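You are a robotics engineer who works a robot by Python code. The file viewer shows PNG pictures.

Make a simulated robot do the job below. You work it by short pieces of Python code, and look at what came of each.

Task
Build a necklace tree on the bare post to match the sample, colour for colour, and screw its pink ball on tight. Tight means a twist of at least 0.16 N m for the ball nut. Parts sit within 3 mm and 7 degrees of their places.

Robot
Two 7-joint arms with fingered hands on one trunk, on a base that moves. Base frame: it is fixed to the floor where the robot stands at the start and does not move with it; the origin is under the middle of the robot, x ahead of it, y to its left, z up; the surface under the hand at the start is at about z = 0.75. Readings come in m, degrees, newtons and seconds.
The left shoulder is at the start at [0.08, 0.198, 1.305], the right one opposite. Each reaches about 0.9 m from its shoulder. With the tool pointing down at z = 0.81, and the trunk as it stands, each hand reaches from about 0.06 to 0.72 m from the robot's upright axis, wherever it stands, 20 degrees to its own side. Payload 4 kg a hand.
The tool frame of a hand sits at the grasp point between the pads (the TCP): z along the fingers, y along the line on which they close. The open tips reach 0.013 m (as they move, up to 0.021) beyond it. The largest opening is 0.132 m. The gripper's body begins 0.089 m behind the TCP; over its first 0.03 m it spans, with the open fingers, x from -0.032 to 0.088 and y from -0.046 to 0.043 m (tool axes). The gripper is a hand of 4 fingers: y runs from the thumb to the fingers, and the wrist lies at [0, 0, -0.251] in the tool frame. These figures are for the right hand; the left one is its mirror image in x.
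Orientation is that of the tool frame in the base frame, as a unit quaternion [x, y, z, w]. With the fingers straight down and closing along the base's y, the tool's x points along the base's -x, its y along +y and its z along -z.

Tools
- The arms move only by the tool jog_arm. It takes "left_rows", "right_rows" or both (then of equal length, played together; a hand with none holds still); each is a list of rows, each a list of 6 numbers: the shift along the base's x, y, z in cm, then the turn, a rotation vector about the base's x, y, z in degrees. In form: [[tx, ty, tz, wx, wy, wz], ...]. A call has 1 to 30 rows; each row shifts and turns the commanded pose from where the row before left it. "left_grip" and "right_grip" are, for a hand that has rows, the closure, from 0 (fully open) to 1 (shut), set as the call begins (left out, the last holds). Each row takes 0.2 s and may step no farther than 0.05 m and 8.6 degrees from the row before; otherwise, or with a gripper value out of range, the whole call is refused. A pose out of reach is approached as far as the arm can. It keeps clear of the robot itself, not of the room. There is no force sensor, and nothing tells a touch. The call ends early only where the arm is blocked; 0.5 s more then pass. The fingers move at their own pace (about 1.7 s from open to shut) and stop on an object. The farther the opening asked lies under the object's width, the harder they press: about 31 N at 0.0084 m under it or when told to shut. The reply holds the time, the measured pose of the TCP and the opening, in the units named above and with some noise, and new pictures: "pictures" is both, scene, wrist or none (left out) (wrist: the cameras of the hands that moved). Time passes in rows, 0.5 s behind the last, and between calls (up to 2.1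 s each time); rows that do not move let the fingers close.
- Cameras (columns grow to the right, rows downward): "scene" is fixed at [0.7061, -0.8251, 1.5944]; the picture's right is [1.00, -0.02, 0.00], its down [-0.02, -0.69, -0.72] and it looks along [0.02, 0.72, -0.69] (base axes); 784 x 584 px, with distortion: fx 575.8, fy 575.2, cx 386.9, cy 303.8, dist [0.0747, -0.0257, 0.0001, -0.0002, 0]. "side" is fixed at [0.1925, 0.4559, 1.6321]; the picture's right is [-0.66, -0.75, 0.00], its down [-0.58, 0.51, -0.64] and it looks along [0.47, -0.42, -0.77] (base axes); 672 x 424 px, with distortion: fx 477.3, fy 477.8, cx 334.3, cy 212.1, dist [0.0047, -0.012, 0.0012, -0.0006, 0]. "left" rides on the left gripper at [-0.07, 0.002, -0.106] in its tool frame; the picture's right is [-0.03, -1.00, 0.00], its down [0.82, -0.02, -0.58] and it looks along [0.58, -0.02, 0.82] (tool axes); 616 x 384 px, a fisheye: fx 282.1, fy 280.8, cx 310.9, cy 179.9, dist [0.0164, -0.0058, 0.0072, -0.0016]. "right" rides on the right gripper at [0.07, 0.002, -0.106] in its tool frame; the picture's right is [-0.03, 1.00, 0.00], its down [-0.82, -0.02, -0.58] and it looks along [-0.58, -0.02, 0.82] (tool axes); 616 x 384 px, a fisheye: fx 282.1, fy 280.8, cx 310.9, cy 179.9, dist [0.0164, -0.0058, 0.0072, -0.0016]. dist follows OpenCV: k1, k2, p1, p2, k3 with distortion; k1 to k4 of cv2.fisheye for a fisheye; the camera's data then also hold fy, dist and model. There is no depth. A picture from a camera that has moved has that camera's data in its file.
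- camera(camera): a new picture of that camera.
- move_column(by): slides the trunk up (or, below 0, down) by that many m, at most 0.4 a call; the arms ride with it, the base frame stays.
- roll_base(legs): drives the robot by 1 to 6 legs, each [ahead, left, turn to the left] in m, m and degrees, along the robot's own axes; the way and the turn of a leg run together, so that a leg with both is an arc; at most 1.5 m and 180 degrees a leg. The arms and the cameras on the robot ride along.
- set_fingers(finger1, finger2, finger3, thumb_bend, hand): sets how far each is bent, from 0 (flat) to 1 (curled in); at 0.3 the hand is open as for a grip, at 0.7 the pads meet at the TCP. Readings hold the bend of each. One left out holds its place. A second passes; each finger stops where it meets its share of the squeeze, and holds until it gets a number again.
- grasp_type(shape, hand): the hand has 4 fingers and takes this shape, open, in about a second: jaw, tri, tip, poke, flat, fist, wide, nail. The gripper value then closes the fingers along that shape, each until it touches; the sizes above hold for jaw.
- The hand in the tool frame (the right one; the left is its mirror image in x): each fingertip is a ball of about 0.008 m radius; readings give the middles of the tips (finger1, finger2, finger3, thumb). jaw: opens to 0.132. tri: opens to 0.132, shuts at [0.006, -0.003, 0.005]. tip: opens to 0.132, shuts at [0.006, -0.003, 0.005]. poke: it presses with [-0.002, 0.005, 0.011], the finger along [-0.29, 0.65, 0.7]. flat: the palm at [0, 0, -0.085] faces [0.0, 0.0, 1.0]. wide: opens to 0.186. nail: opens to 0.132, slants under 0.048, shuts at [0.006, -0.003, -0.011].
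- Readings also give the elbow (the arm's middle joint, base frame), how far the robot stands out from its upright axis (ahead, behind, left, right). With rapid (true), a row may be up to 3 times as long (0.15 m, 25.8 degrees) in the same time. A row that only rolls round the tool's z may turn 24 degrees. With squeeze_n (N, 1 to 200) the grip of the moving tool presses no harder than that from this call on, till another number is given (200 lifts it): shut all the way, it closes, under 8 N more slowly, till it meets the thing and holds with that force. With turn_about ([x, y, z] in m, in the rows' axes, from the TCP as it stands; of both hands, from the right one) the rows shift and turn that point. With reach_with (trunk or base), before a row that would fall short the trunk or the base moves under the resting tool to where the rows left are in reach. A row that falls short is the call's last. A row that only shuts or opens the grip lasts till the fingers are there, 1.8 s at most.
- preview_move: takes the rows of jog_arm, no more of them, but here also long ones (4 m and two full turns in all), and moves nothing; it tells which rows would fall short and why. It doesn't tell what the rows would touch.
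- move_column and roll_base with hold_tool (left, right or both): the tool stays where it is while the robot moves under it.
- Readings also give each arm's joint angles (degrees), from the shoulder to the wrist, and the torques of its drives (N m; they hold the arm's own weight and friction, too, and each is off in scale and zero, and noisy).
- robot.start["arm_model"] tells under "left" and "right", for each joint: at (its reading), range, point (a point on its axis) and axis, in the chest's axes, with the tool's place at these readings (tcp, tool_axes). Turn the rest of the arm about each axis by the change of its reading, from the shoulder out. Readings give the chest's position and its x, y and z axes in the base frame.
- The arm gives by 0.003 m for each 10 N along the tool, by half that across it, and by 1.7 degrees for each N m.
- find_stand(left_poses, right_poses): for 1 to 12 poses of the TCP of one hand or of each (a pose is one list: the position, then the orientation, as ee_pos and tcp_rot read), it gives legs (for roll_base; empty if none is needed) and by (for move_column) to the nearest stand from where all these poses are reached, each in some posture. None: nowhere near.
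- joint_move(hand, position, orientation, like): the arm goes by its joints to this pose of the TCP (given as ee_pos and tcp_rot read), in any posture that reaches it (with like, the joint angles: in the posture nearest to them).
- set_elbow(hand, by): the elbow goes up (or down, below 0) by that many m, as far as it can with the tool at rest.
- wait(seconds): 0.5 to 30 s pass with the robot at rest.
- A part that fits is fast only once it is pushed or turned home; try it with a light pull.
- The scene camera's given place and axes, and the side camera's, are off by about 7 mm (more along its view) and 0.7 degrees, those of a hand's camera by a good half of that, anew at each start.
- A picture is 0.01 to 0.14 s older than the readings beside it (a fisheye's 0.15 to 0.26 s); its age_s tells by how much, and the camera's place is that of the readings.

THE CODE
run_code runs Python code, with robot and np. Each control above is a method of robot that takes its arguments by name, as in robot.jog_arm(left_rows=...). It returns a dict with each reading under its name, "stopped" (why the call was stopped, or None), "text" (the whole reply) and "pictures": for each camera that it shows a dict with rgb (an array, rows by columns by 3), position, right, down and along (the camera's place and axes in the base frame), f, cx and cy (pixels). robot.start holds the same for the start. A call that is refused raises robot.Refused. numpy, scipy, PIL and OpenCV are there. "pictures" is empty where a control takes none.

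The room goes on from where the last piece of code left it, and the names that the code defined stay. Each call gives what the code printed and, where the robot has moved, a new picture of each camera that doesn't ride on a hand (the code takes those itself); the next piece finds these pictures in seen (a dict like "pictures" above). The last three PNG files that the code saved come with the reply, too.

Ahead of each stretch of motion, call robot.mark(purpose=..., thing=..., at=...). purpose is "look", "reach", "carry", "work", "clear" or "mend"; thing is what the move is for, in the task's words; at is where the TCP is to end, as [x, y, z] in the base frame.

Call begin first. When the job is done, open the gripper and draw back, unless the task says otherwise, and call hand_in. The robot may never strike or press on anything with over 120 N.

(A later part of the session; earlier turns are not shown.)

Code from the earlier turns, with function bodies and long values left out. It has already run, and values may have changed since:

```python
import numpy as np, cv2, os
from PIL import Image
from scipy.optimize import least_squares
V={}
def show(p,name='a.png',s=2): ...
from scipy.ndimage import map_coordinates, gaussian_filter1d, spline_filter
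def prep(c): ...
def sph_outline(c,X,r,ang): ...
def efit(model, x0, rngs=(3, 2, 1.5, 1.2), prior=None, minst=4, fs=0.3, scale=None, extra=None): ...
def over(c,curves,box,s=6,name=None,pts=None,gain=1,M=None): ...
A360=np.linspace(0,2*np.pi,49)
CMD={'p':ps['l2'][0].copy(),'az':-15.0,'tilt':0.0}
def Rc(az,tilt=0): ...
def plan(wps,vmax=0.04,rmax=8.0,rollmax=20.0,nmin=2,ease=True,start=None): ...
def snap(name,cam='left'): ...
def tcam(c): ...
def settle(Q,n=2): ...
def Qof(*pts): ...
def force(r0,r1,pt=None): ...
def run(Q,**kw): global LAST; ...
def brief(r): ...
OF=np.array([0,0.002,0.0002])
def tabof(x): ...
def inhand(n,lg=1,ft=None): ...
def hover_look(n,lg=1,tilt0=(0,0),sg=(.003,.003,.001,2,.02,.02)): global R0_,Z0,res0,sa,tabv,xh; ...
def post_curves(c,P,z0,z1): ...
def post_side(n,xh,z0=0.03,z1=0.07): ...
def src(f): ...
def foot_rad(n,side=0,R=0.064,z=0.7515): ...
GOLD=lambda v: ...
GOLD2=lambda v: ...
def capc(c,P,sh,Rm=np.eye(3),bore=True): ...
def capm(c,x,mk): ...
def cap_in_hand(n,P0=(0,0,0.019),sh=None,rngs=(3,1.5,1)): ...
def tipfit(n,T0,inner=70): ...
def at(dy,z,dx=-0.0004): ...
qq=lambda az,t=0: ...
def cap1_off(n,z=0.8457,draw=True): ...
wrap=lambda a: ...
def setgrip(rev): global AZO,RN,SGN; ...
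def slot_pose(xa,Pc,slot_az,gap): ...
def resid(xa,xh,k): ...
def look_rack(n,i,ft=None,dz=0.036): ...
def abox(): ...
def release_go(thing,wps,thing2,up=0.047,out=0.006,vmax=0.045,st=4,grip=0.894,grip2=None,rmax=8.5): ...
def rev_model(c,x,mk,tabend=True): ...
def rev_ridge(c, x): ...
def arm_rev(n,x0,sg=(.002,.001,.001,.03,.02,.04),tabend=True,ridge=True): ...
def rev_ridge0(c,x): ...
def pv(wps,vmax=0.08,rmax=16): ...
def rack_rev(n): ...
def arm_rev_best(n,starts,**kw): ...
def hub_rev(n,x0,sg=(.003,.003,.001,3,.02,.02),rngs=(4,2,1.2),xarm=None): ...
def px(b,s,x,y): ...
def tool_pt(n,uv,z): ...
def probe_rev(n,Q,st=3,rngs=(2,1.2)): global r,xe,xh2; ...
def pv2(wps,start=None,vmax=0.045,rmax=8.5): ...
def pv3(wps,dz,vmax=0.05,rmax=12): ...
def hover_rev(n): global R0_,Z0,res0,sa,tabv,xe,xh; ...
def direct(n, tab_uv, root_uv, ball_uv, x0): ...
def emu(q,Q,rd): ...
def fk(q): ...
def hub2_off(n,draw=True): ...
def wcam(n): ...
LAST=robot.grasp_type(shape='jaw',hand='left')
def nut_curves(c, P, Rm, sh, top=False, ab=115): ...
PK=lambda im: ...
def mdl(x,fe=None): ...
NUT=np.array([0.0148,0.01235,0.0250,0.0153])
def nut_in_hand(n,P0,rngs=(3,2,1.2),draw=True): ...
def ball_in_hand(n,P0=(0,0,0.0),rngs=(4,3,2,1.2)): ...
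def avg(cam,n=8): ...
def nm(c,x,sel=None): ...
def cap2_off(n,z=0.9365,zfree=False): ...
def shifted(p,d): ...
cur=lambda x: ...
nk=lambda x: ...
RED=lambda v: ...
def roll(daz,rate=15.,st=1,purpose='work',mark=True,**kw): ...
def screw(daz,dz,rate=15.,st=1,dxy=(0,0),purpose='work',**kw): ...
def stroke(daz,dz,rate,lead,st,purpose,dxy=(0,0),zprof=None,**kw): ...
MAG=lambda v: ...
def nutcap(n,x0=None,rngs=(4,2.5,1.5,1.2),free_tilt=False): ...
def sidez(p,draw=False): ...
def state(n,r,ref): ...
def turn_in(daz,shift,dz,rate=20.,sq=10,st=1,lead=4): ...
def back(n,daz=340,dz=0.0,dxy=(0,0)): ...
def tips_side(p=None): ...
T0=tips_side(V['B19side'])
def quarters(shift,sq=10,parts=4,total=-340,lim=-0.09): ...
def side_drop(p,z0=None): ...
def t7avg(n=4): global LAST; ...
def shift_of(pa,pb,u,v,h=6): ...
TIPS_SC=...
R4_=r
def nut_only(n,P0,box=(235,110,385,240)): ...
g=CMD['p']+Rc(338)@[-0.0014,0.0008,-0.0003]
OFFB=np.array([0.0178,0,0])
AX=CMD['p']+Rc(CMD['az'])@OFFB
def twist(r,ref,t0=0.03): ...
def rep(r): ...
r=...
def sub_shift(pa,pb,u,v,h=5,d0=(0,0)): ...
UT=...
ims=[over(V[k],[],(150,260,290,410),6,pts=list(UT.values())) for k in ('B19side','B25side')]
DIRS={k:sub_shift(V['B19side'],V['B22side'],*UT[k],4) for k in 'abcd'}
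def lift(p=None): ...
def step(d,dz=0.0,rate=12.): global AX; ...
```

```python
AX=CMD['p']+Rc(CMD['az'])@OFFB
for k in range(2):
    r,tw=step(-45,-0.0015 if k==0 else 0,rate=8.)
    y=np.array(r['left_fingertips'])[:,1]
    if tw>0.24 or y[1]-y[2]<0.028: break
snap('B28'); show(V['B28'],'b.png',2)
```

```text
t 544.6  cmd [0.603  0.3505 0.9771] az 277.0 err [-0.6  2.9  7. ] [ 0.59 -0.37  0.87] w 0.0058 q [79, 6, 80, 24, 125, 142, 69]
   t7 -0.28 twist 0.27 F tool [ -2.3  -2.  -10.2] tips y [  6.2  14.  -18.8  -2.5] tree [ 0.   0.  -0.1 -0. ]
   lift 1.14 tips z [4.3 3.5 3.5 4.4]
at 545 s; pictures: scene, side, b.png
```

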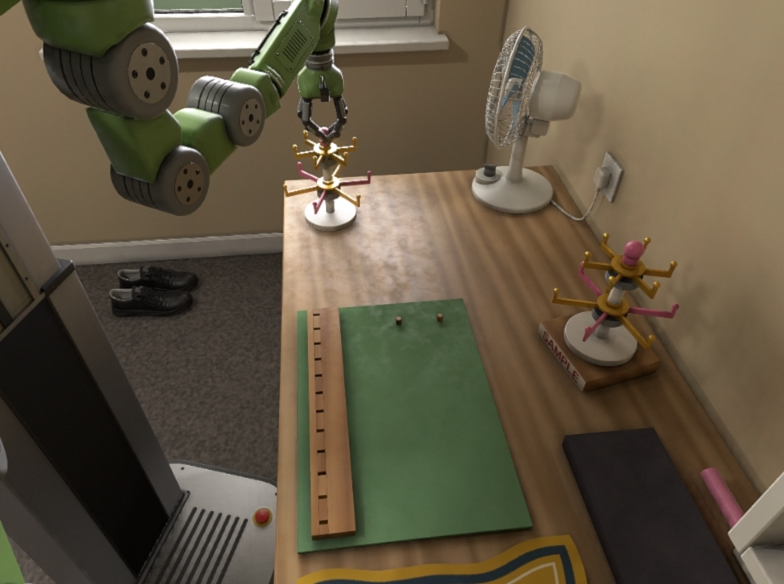

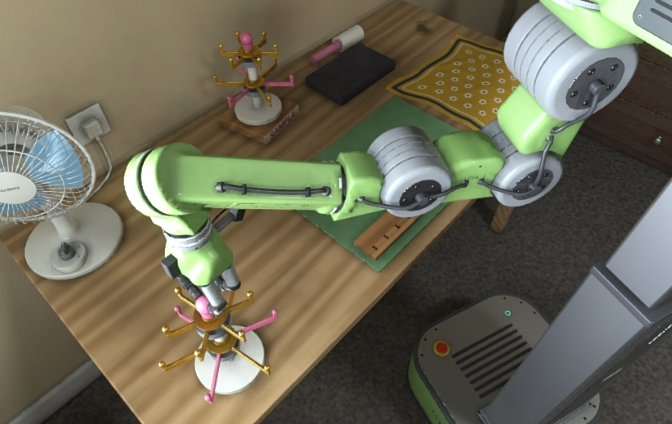

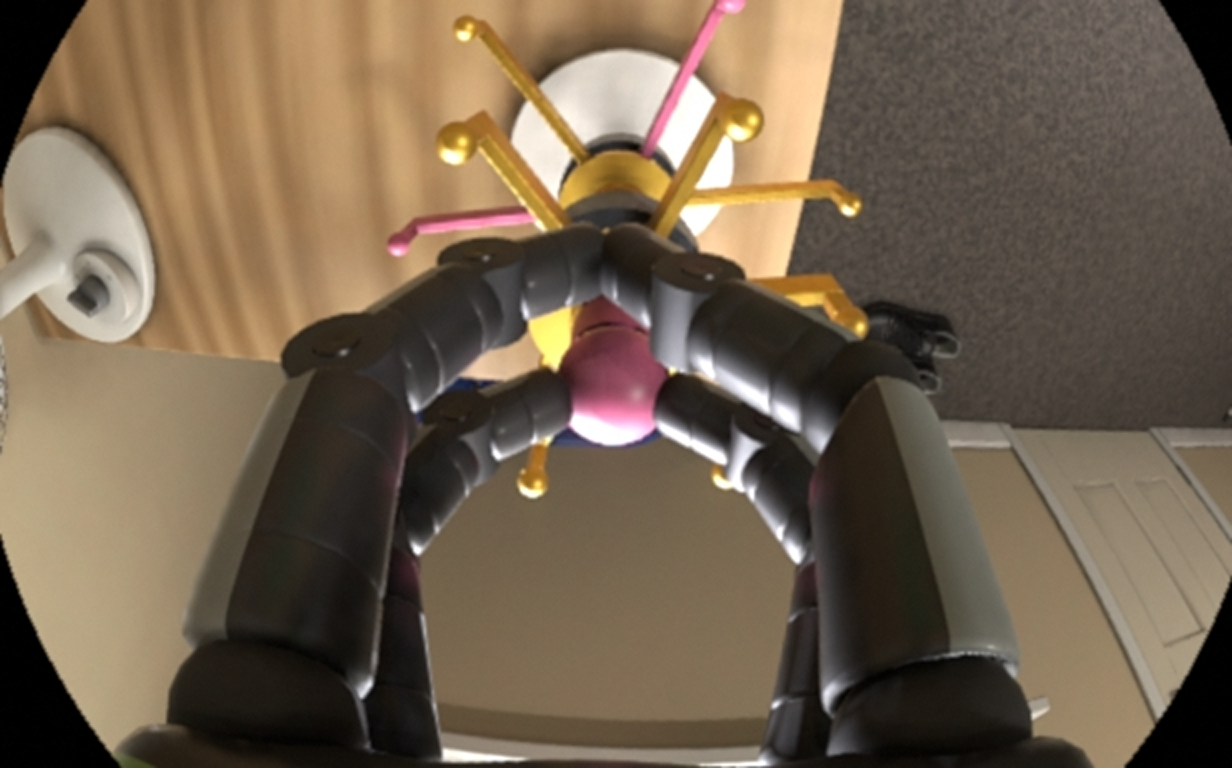

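```python
def tw_avg(n=3):
    global LAST
    out=[]
    for _ in range(n):
        LAST=robot.wait(seconds=0.5); tw,F=twist(LAST,R4_); out.append(np.r_[LAST['left_joint torques'][6],tw,F@Rc(CMD['az'])])
    out=np.array(out); print(out.round(2)); print('mean',out.mean(0).round(3)); brief(LAST); print(LAST['left_fingertips']); return out
o=tw_avg(3); print('lift %.2f'%lift())
```

```text
[[ -0.18   0.16  -3.42  -3.06 -11.14]
 [ -0.17   0.14  -3.63  -3.14 -11.36]
 [ -0.21   0.19  -3.32  -2.75 -11.23]]
mean [ -0.187   0.164  -3.459  -2.982 -11.242]
t 546.1  cmd [0.603  0.3505 0.9771] az 277.0 err [-0.6  2.9  7. ] [ 0.59 -0.37  0.87] w 0.0058 q [79, 6, 80, 24, 125, 142, 69]
[[-0.0187, 0.0062, 0.0043], [0.0178, 0.014, 0.0035], [0.0182, -0.0188, 0.0035], [-0.0195, -0.0025, 0.0044]]
lift 1.18
at 546 s; pictures: scene, side
```

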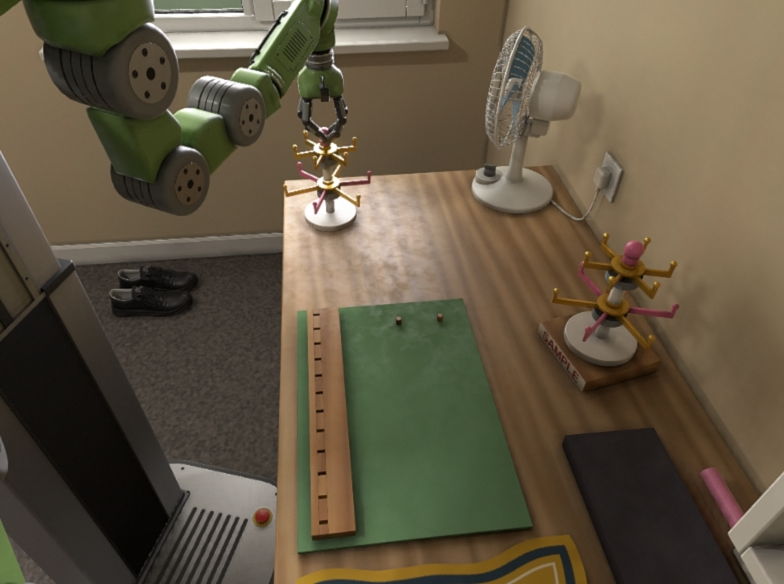

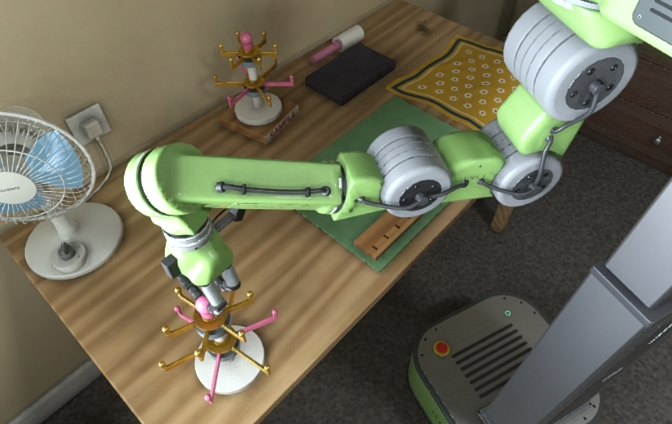

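```python
def step(d,dz=0.0,rate=7.,**kw):
    global AX
    n=max(2,int(np.ceil(abs(d)/rate))); Q=np.array([[*(AX+[0,0,dz*min(1,2*t)]-Rc(CMD['az']+d*t)@OFFB),CMD['az']+d*t,0.] for t in np.linspace(0,1,n+1)])
    robot.mark(purpose='work',thing='pink ball nut',at=Q[-1,:3].round(4).tolist())
    r=run(Q,**kw); AX=AX+[0,0,dz]; tw=rep(r); print('   lift %.2f'%lift(),'tips z',(np.array(r['left_fingertips'])[:,2]*1e3).round(1)); return r,tw
r,tw=step(-30,-0.003,rate=5.,squeeze_n=200)
o=tw_avg(3)
snap('B29'); show(V['B29'],'b.png',2)
```

```text
t 547.7  cmd [0.5938 0.3518 0.9741] az 247.0 err [1.4 5.5 8.6] [ 0.6  -0.29  0.57] w 0.0056 q [80, 6, 84, 18, 128, 138, 40]
   t7 -0.22 twist 0.24 F tool [  4.3  -0.6 -13.6] tips y [  6.2  14.  -17.1  -2.5] tree [ 0.   0.1 -0.1 -0. ]
   lift 1.16 tips z [4.3 3.5 3.3 4.4]
[[ -0.26   0.28   5.02  -0.69 -13.71]
 [ -0.24   0.26   5.48  -0.62 -13.31]
 [ -0.21   0.24   5.81  -0.25 -12.67]]
mean [ -0.237   0.257   5.436  -0.517 -13.233]
t 549.2  cmd [0.5938 0.3518 0.9741] az 247.0 err [1.4 5.4 8.6] [ 0.6  -0.29  0.57] w 0.0056 q [80, 6, 84, 18, 128, 138, 40]
[[-0.0187, 0.0062, 0.0043], [0.0178, 0.014, 0.0035], [0.0178, -0.0171, 0.0033], [-0.0195, -0.0025, 0.0044]]
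at 549 s; pictures: scene, side, b.png
```

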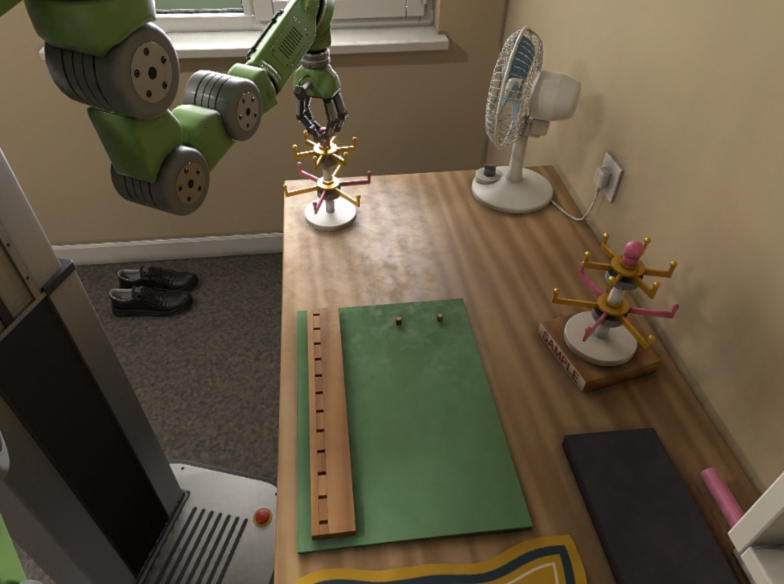

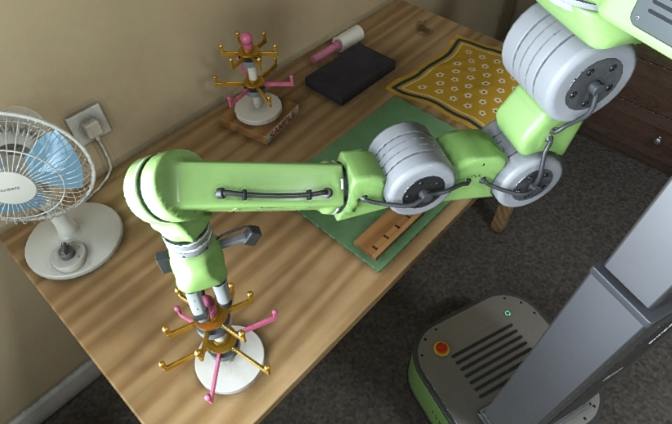

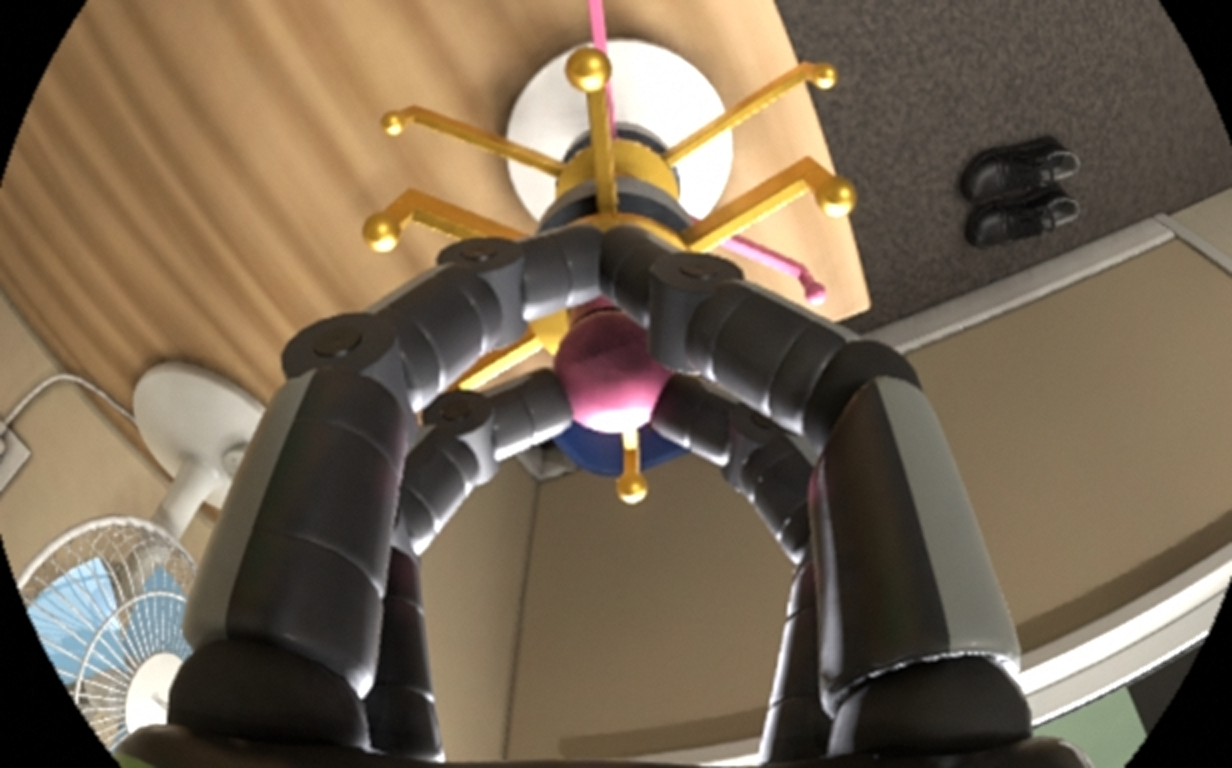

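```python
g0=CMD['p'].copy(); g=np.r_[g0[:2],0.9692]
Q=np.vstack([Qof(g0,g0,g0),plan([tuple(g)],vmax=0.004)[1:]]); Q=settle(Q,2)
robot.mark(purpose='work',thing='pink ball nut',at=g.round(4).tolist())
r=run(Q,left_grip=0.70); R5_=r; print(r['left_joint torques'],r['left_fingertips'],'F vs old base',(force(R4_,r)@Rc(CMD['az'])).round(1))
snap('B30'); show(V['B30'],'b.png',2)
xq,im=nut_only('B30',[0.017,0,-0.0035],box=(235,120,385,250)); Image.fromarray(im).save('a.png')
V['B30side']=avg('side',8); V['B30scene']=avg('scene',8); print('lift unloaded %.2f'%lift(V['B30side']))
```

```text
t 551.7  cmd [0.5938 0.3518 0.9692] az 247.0 err [-0.4  2.9 -0.2] [-0.38  0.16  0.16] w 0.0409 q [80, 5, 83, 19, 128, 137, 41]
[-0.76, 14.65, 11.51, 7.1, 0.03, 0.17, 0.05] [[-0.0177, 0.0278, 0.0052], [0.0182, 0.028, 0.004], [0.0176, -0.0276, 0.0049], [-0.0193, -0.0281, 0.0052]] F vs old base [ 1.   0.5 -0.2]
B30 ball [17.54 -1.43 -2.23] mad 0.20 84
lift unloaded 0.84
at 552 s; pictures: scene, side, b.png, a.png
```

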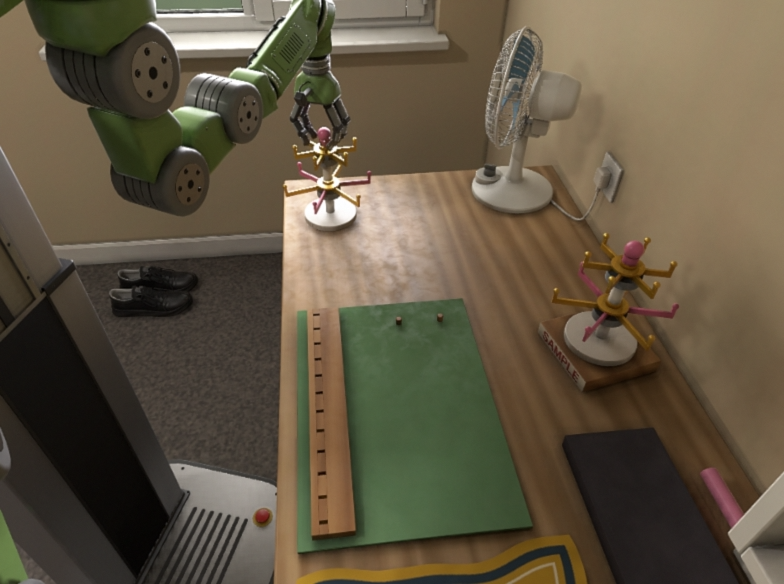

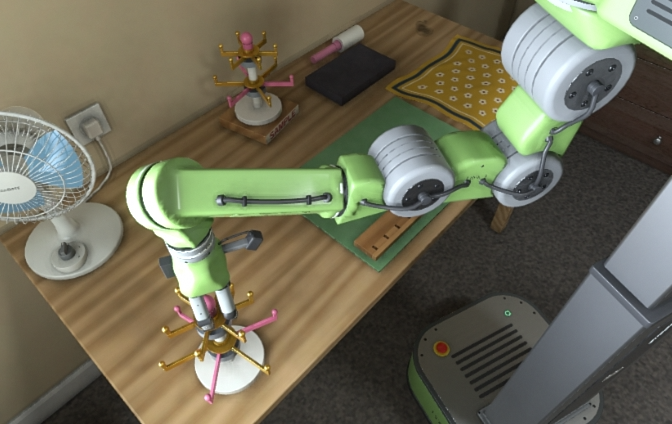

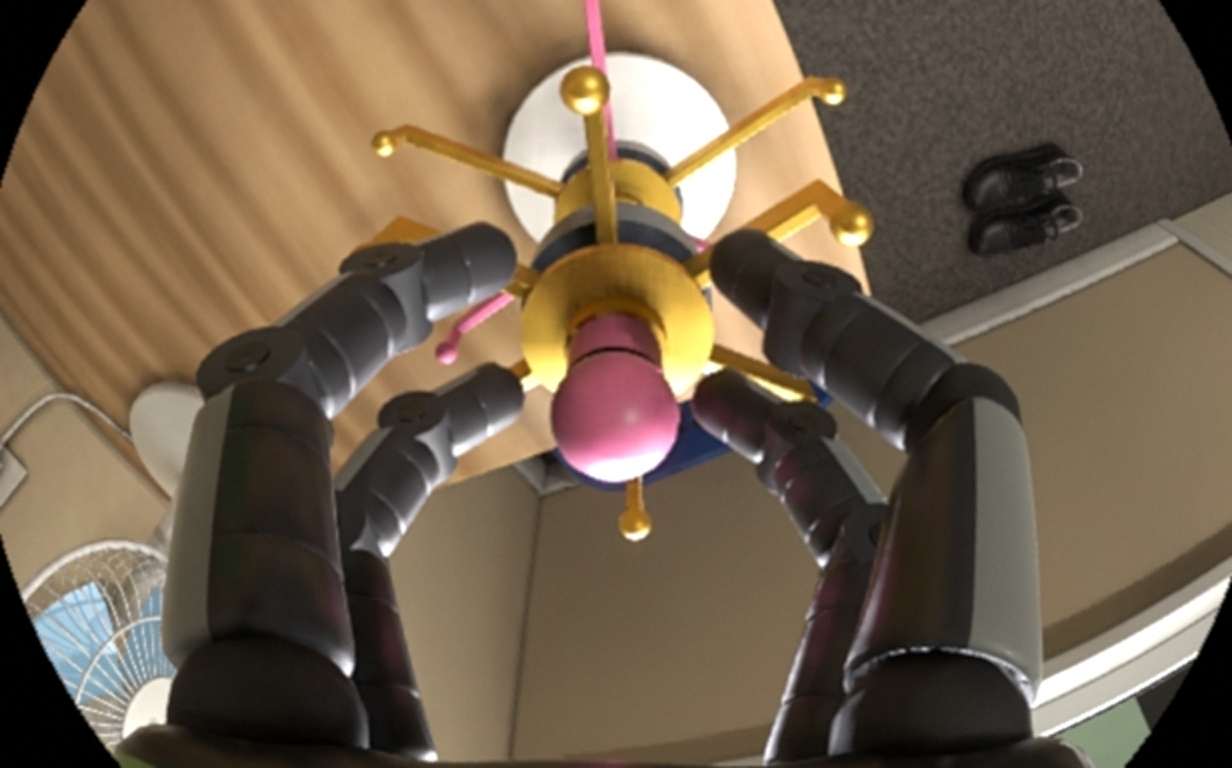

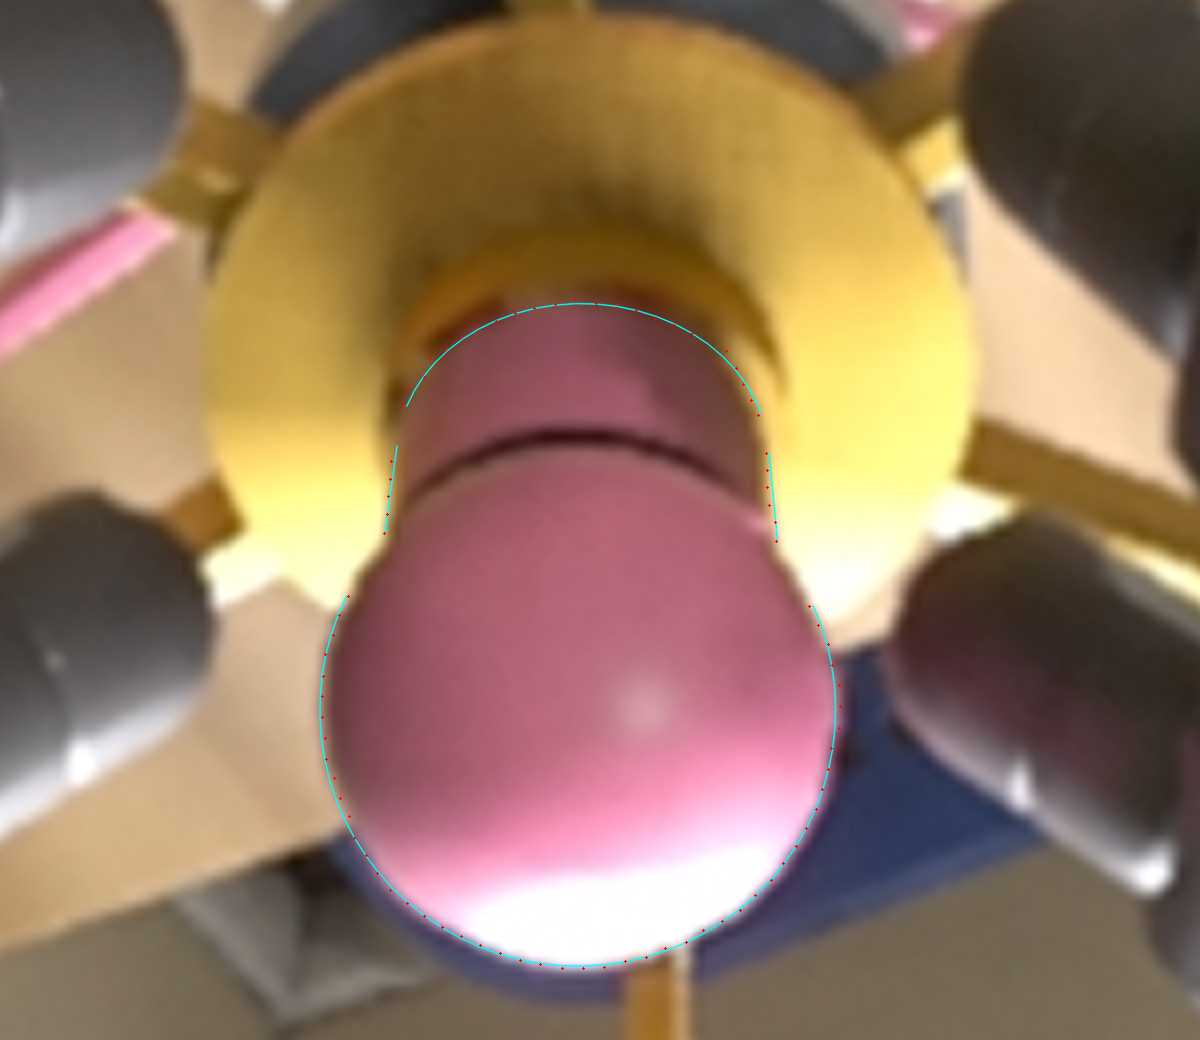

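```python
g=CMD['p']+Rc(CMD['az'])@[-0.0006,-0.0013,0.0004]
robot.mark(purpose='work',thing='pink ball nut',at=g.round(4).tolist())
r=run(Qof(*[g]*7),left_grip=1.0,squeeze_n=200)
R4_=R5_; AX=CMD['p']+Rc(CMD['az'])@OFFB
rep(r); print('lift %.2f'%lift(),r['left_fingertips'])
r,tw=step(-15,0,rate=5.)
snap('B31'); show(V['B31'],'b.png',2)
```

```text
t 553.6  cmd [0.5924 0.3517 0.9688] az 247.0 err [0.3 3.  0. ] [-0.38  0.16  0.16] w 0.0047 q [80, 5, 83, 19, 128, 137, 40]
   t7 0.09 twist -0.07 F tool [-0.9 -0.4  0.1] tips y [  7.3  18.2 -17.5  -6.3] tree [ 0.   0.1 -0.1 -0.1]
lift 1.11 [[-0.0184, 0.0073, 0.0049], [0.0181, 0.0182, 0.0054], [0.0183, -0.0175, 0.006], [-0.0178, -0.0063, 0.0053]]
t 554.7  cmd [0.5884 0.3541 0.9688] az 232.0 err [ 0.1  4.2 -1.4] [-0.46 -0.1   0.21] w 0.0066 q [81, 5, 84, 16, 130, 135, 26]
   t7 -0.03 twist 0.09 F tool [2.5 1.8 2.9] tips y [  5.1  15.7 -16.9  -4.3] tree [ 0.8  0.5 -0.7 -0.5]
   lift 1.55 tips z [4.3 4.3 4.1 3.2]
at 555 s; pictures: scene, side, b.png
```

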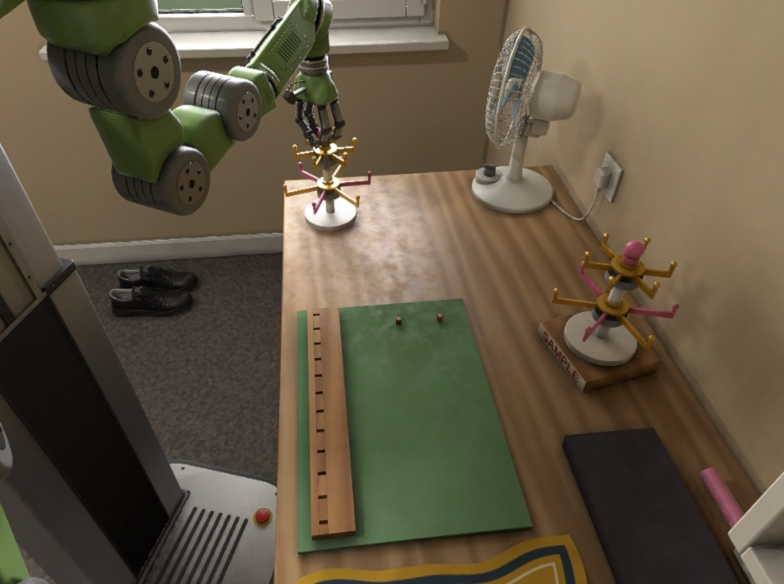

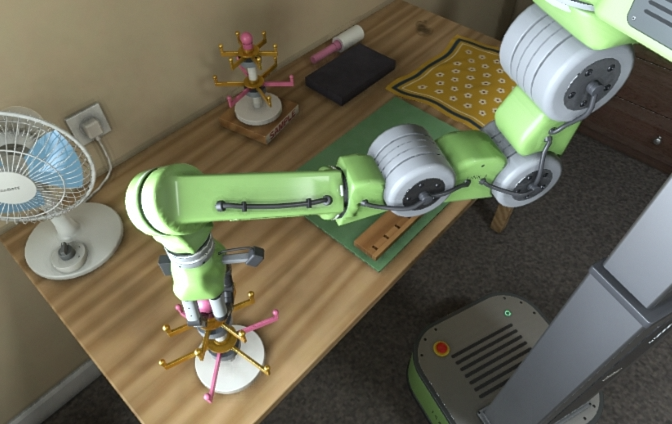

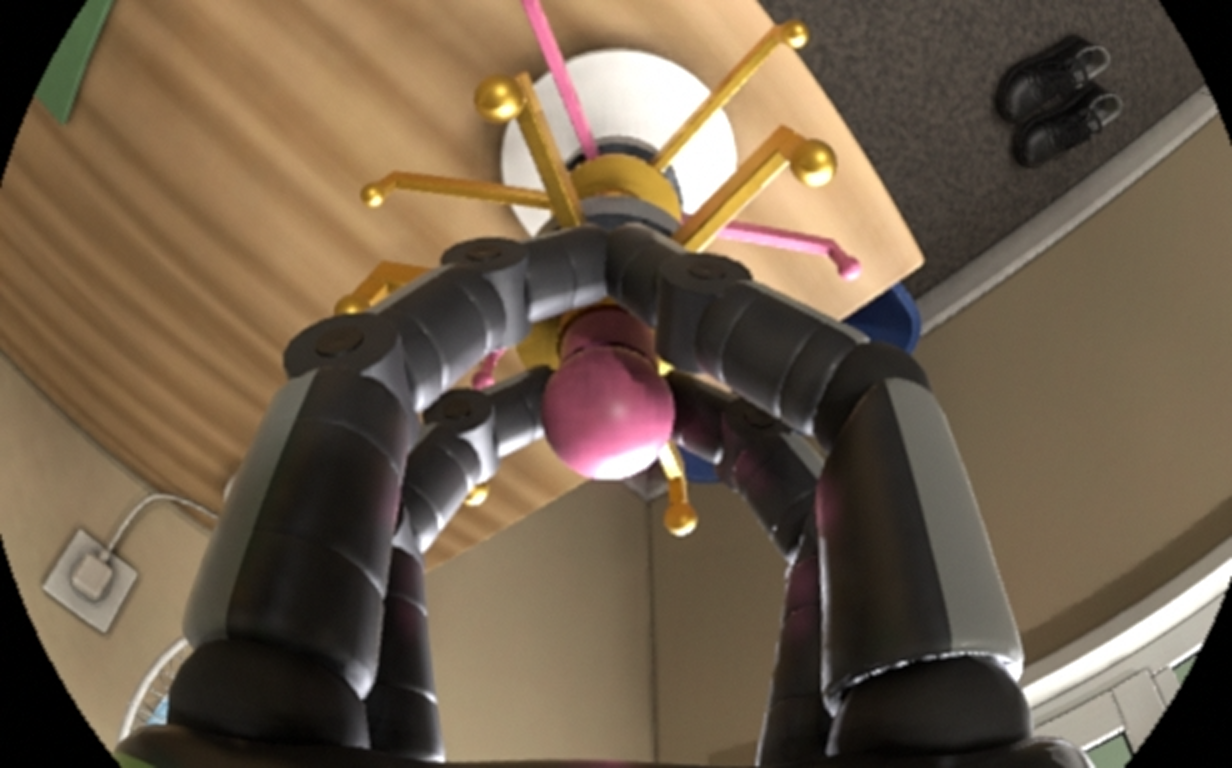

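```python
V['B31side']=avg('side',8); V['B31scene']=avg('scene',8)
for k,(u,v) in {**UT,'baseL':(196,372),'baseB':(232,393),'baseR':(264,358)}.items():
    print(k,' '.join('%s %s'%(n,np.round(sub_shift(V['B19side'],V[n+'side'],u,v,4),2)) for n in ('B27','B30','B31')))
for k,(u,v) in {**TIPS_SC,'baseL':(305,214),'baseR':(356,213),'baseF':(331,229),'stem':(330,207)}.items(): print(k,np.round(sub_shift(V['B19scene'],V['B30scene'],u,v,4),2),np.round(sub_shift(V['B19scene'],V['B31scene'],u,v,4),2))
ims=[over(V[k],[],(275,115,385,240),7,gain=1.2) for k in ('B30scene','B31scene')]
Image.fromarray(np.hstack(ims)).save('c.png')
```

```text
a B27 [ 0.38 -0.96] B30 [ 0.26 -0.83] B31 [ 0.98 -2.68]
b B27 [-0.42  0.1 ] B30 [-0.37  0.05] B31 [0.55 0.25]
c B27 [-0.77 -0.49] B30 [-0.74 -0.31] B31 [-0.75 -0.49]
d B27 [-0.24 -0.86] B30 [-0.29 -0.67] B31 [-0.45 -1.82]
low1 B27 [0.02 0.  ] B30 [0.03 0.05] B31 [1.38 0.54]
low2 B27 [-0.08 -0.05] B30 [-0.16 -0.03] B31 [-0.9  -0.76]
low3 B27 [ 0.05 -0.14] B30 [ 0.02 -0.2 ] B31 [ 0.29 -2.27]
low4 B27 [-0.07  0.02] B30 [-0.04  0.03] B31 [-0.33  0.56]
base B27 [ 0.05 -0.03] B30 [ 0.02 -0.02] B31 [-0.34  0.02]
baseL B27 [-0.05 -0.16] B30 [-0.04 -0.17] B31 [0.91 0.41]
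baseB B27 [-0.11 -0.04] B30 [ 0.18 -0.09] B31 [ 0.31 -0.74]
baseR B27 [-0.02  0.28] B30 [-0.   0.2] B31 [ 0.5  -1.47]
up L [ 0.32 -0.73] [ 0.4  -0.89]
up R [-0.32 -0.16] [-0.2   0.15]
up F [-0.53 -0.57] [-0.99 -0.22]
up BL [-1.77 -1.05] [ 1.91 -0.17]
low L [-0.02 -0.02] [-0.1 -0.1]
low R [-0.03  0.05] [0.33 0.44]
low FR [-0.02  0.01] [-0.71  0.7 ]
low BL [ 0.08 -0.06] [ 0.89 -0.17]
baseL [0.02 0.01] [0.08 0.18]
baseR [0.01 0.  ] [0.2  0.17]
baseF [0.12 0.04] [0.81 0.33]
stem [ 0.01 -0.1 ] [0.13 0.26]
at 558 s; pictures: c.png
```

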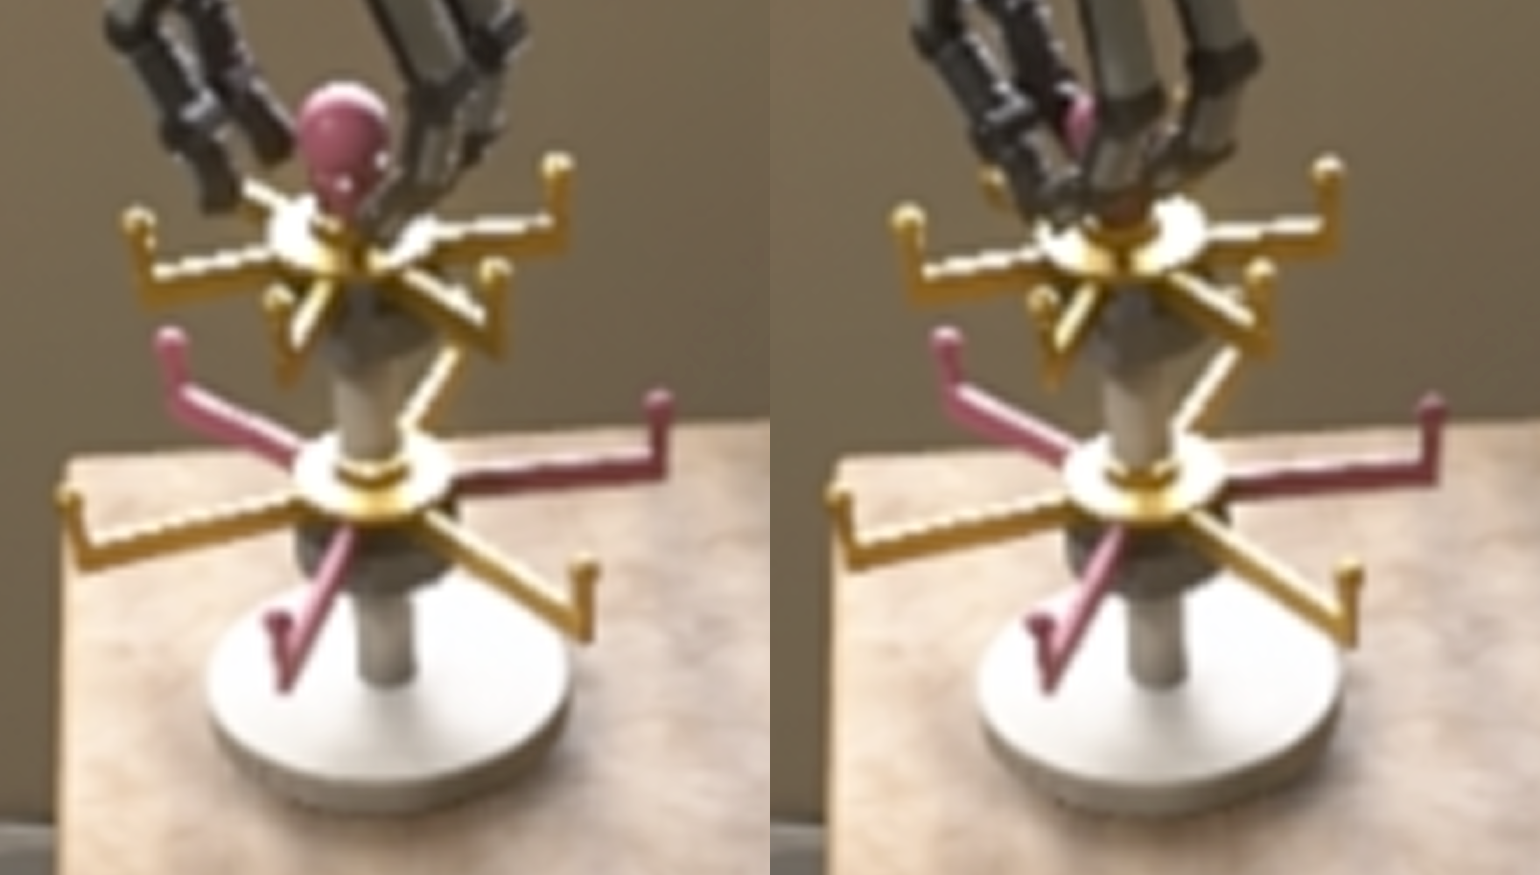

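```python
print(CMD, AX, OFFB)
o=tw_avg(2)
print('tree',(tips_side(avg('side',4))-T0).round(2))
snap('B32'); show(V['B32'],'b.png',2)
```

```text
{'p': array([0.5884, 0.3541, 0.9688]), 'az': 232.0, 'tilt': 0.0} [0.5994 0.3681 0.9688] [0.0178 0.     0.    ]
[[0.   0.07 3.76 2.08 3.97]
 [0.03 0.04 3.1  2.18 3.55]]
mean [0.015 0.053 3.431 2.131 3.762]
t 560.7  cmd [0.5884 0.3541 0.9688] az 232.0 err [ 0.5  4.1 -1.5] [-0.57 -0.15  0.1 ] w 0.0066 q [81, 5, 84, 16, 130, 135, 26]
[[-0.0183, 0.0051, 0.0043], [0.0182, 0.0157, 0.0043], [0.0187, -0.0169, 0.0041], [-0.0191, -0.0043, 0.0032]]
tree [ 1.04  0.61 -1.07 -0.67]
at 561 s; pictures: scene, side, b.png
```

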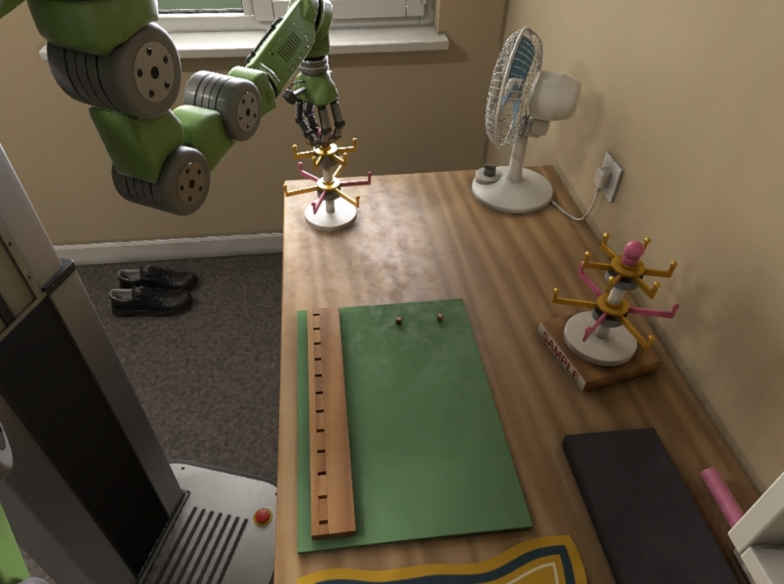

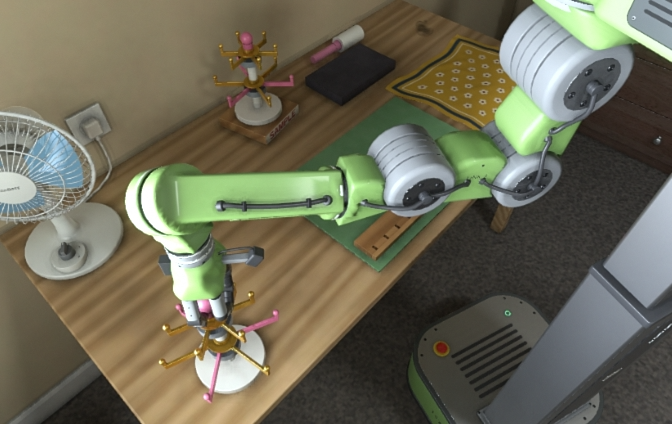

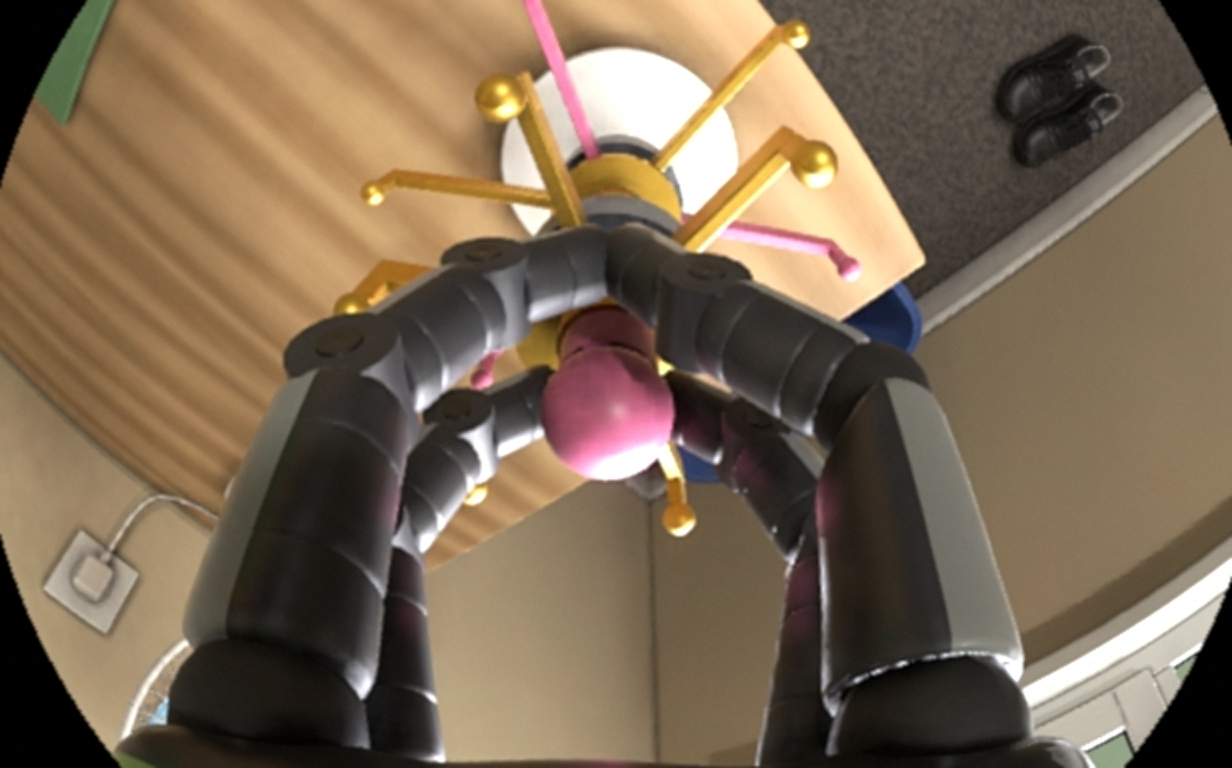

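```python
def step2(d,shift,rate=7.5,**kw):
    global AX
    shift=np.asarray(shift,float); n=max(3,int(np.ceil(abs(d)/rate))+1); ts=np.r_[0,np.linspace(0,1,n)]
    sh=np.minimum(1,np.arange(n+1)/2.)
    Q=np.array([[*(AX+shift*s-Rc(CMD['az']+d*t)@OFFB),CMD['az']+d*t,0.] for t,s in zip(ts,sh)])
    robot.mark(purpose='work',thing='pink ball nut',at=Q[-1,:3].round(4).tolist())
    r=run(Q,**kw); AX=AX+shift; tw=rep(r); return r,tw
def relief(r,push=4.0):
    F=force(R4_,r)   # on the hand, base axes
    return np.r_[np.clip(F[:2]/3000.,-0.0013,0.0013),np.clip((F[2]-push)/2200.,-0.004,0.002)]
r,tw=step2(-30,relief(LAST))
print(relief(r))
snap('B33'); show(V['B33'],'b.png',2)
```

```text
t 562.4  cmd [0.5841 0.3618 0.9654] az 202.0 err [1.6 4.8 3.7] [0.11 0.02 0.01] w 0.0003 q [81, 7, 83, 16, 130, 135, -4]
   t7 0.00 twist 0.03 F tool [ 7.2 -0.1 -3.7] tips y [ 5.1  3.8 -4.2 -3.7] tree [ 4.1  1.8  0.6 -0.9]
[ 0.0013  0.0009 -0.0001]
at 562 s; pictures: scene, side, b.png
```

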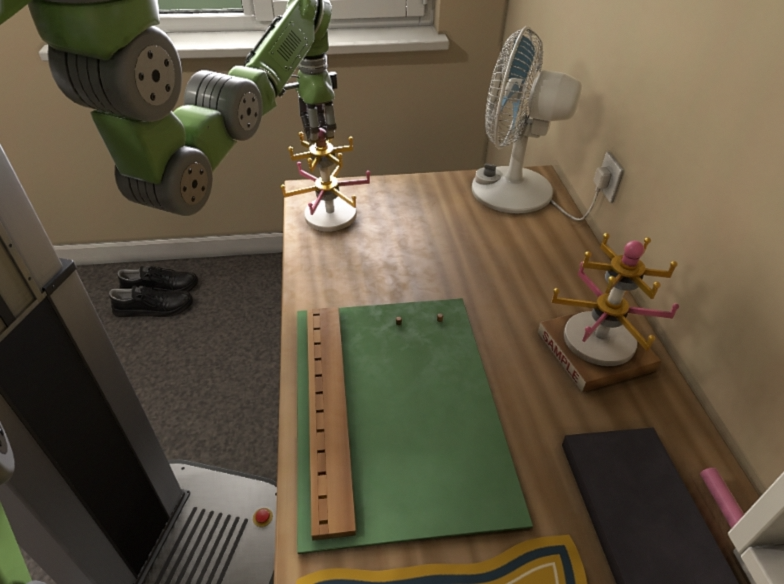

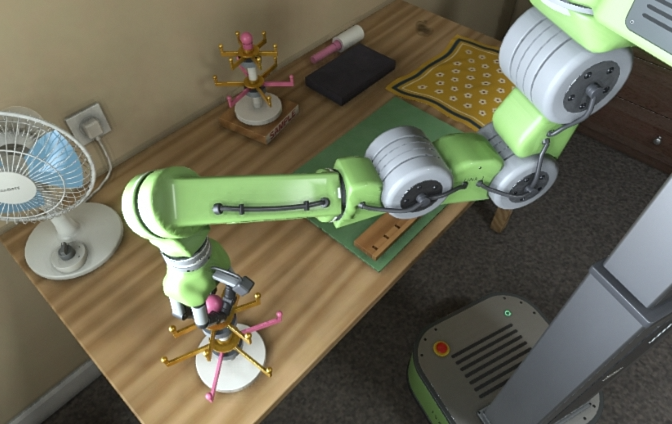

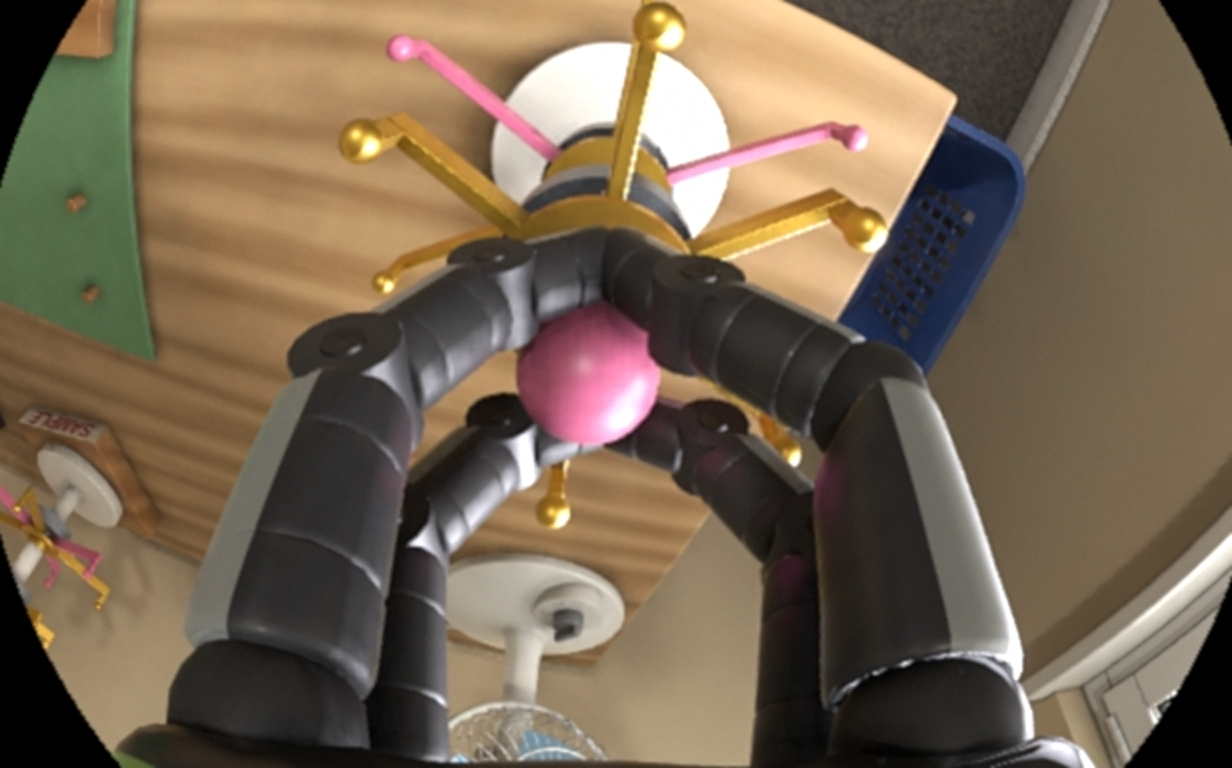

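```python
V['B33side']=avg('side',6); V['B33scene']=avg('scene',6); snap('B34')
c=tcam(V['B34']); ang=np.radians(np.r_[np.linspace(20,160,24),np.linspace(165,205,8)])
xq,info=efit(lambda x:[(c,sph_outline(c,x,NUT[0],ang),{})],[0,0.004,-0.008],rngs=(6,4,2,1.2),scale=[1e-3]*3,minst=2)
print('ball in tool',(xq*1e3).round(2),info['mad'],info['n'])
Pb=CMD['p']+OF+Rc(CMD['az'])@xq; print('ball (cmd frame)',Pb.round(4),' by the reading',(np.array(LAST['left_ee_pos'])+Rc(CMD['az'])@xq).round(4))
over(c,[sph_outline(c,xq,NUT[0],A360)],(235,110,385,240),7,M=info['M'],gain=1.3,name='a.png')
for k,(u,v) in {'baseL':(305,214),'baseR':(356,213),'baseF':(331,229),'stem':(330,207),'hub1':(328,196),'cap1':(328,184)}.items(): print(k,np.round(sub_shift(V['B19scene'],V['B33scene'],u,v,4),2))
ims=[over(V[k],[],(270,110,385,240),7,gain=1.2) for k in ('B30scene','B33scene')]
Image.fromarray(np.hstack(ims)).save('c.png')
ims=[over(V[k],[],(150,260,290,410),6) for k in ('B25side','B33side')]
Image.fromarray(np.hstack(ims)).save('b.png')
```

```text
ball in tool [ 1.13  4.22 -7.45] 0.20042512106089286 31
ball (cmd frame) [0.5867 0.3603 0.973 ]  by the reading [0.5883 0.3631 0.9765]
baseL [0.01 0.97]
baseR [-0.26 -0.55]
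baseF [ 3.74 -0.28]
stem [-0.26  0.29]
hub1 [-2.23 -0.26]
cap1 [-1.65 -0.21]
at 562 s; pictures: a.png, c.png, b.png
```

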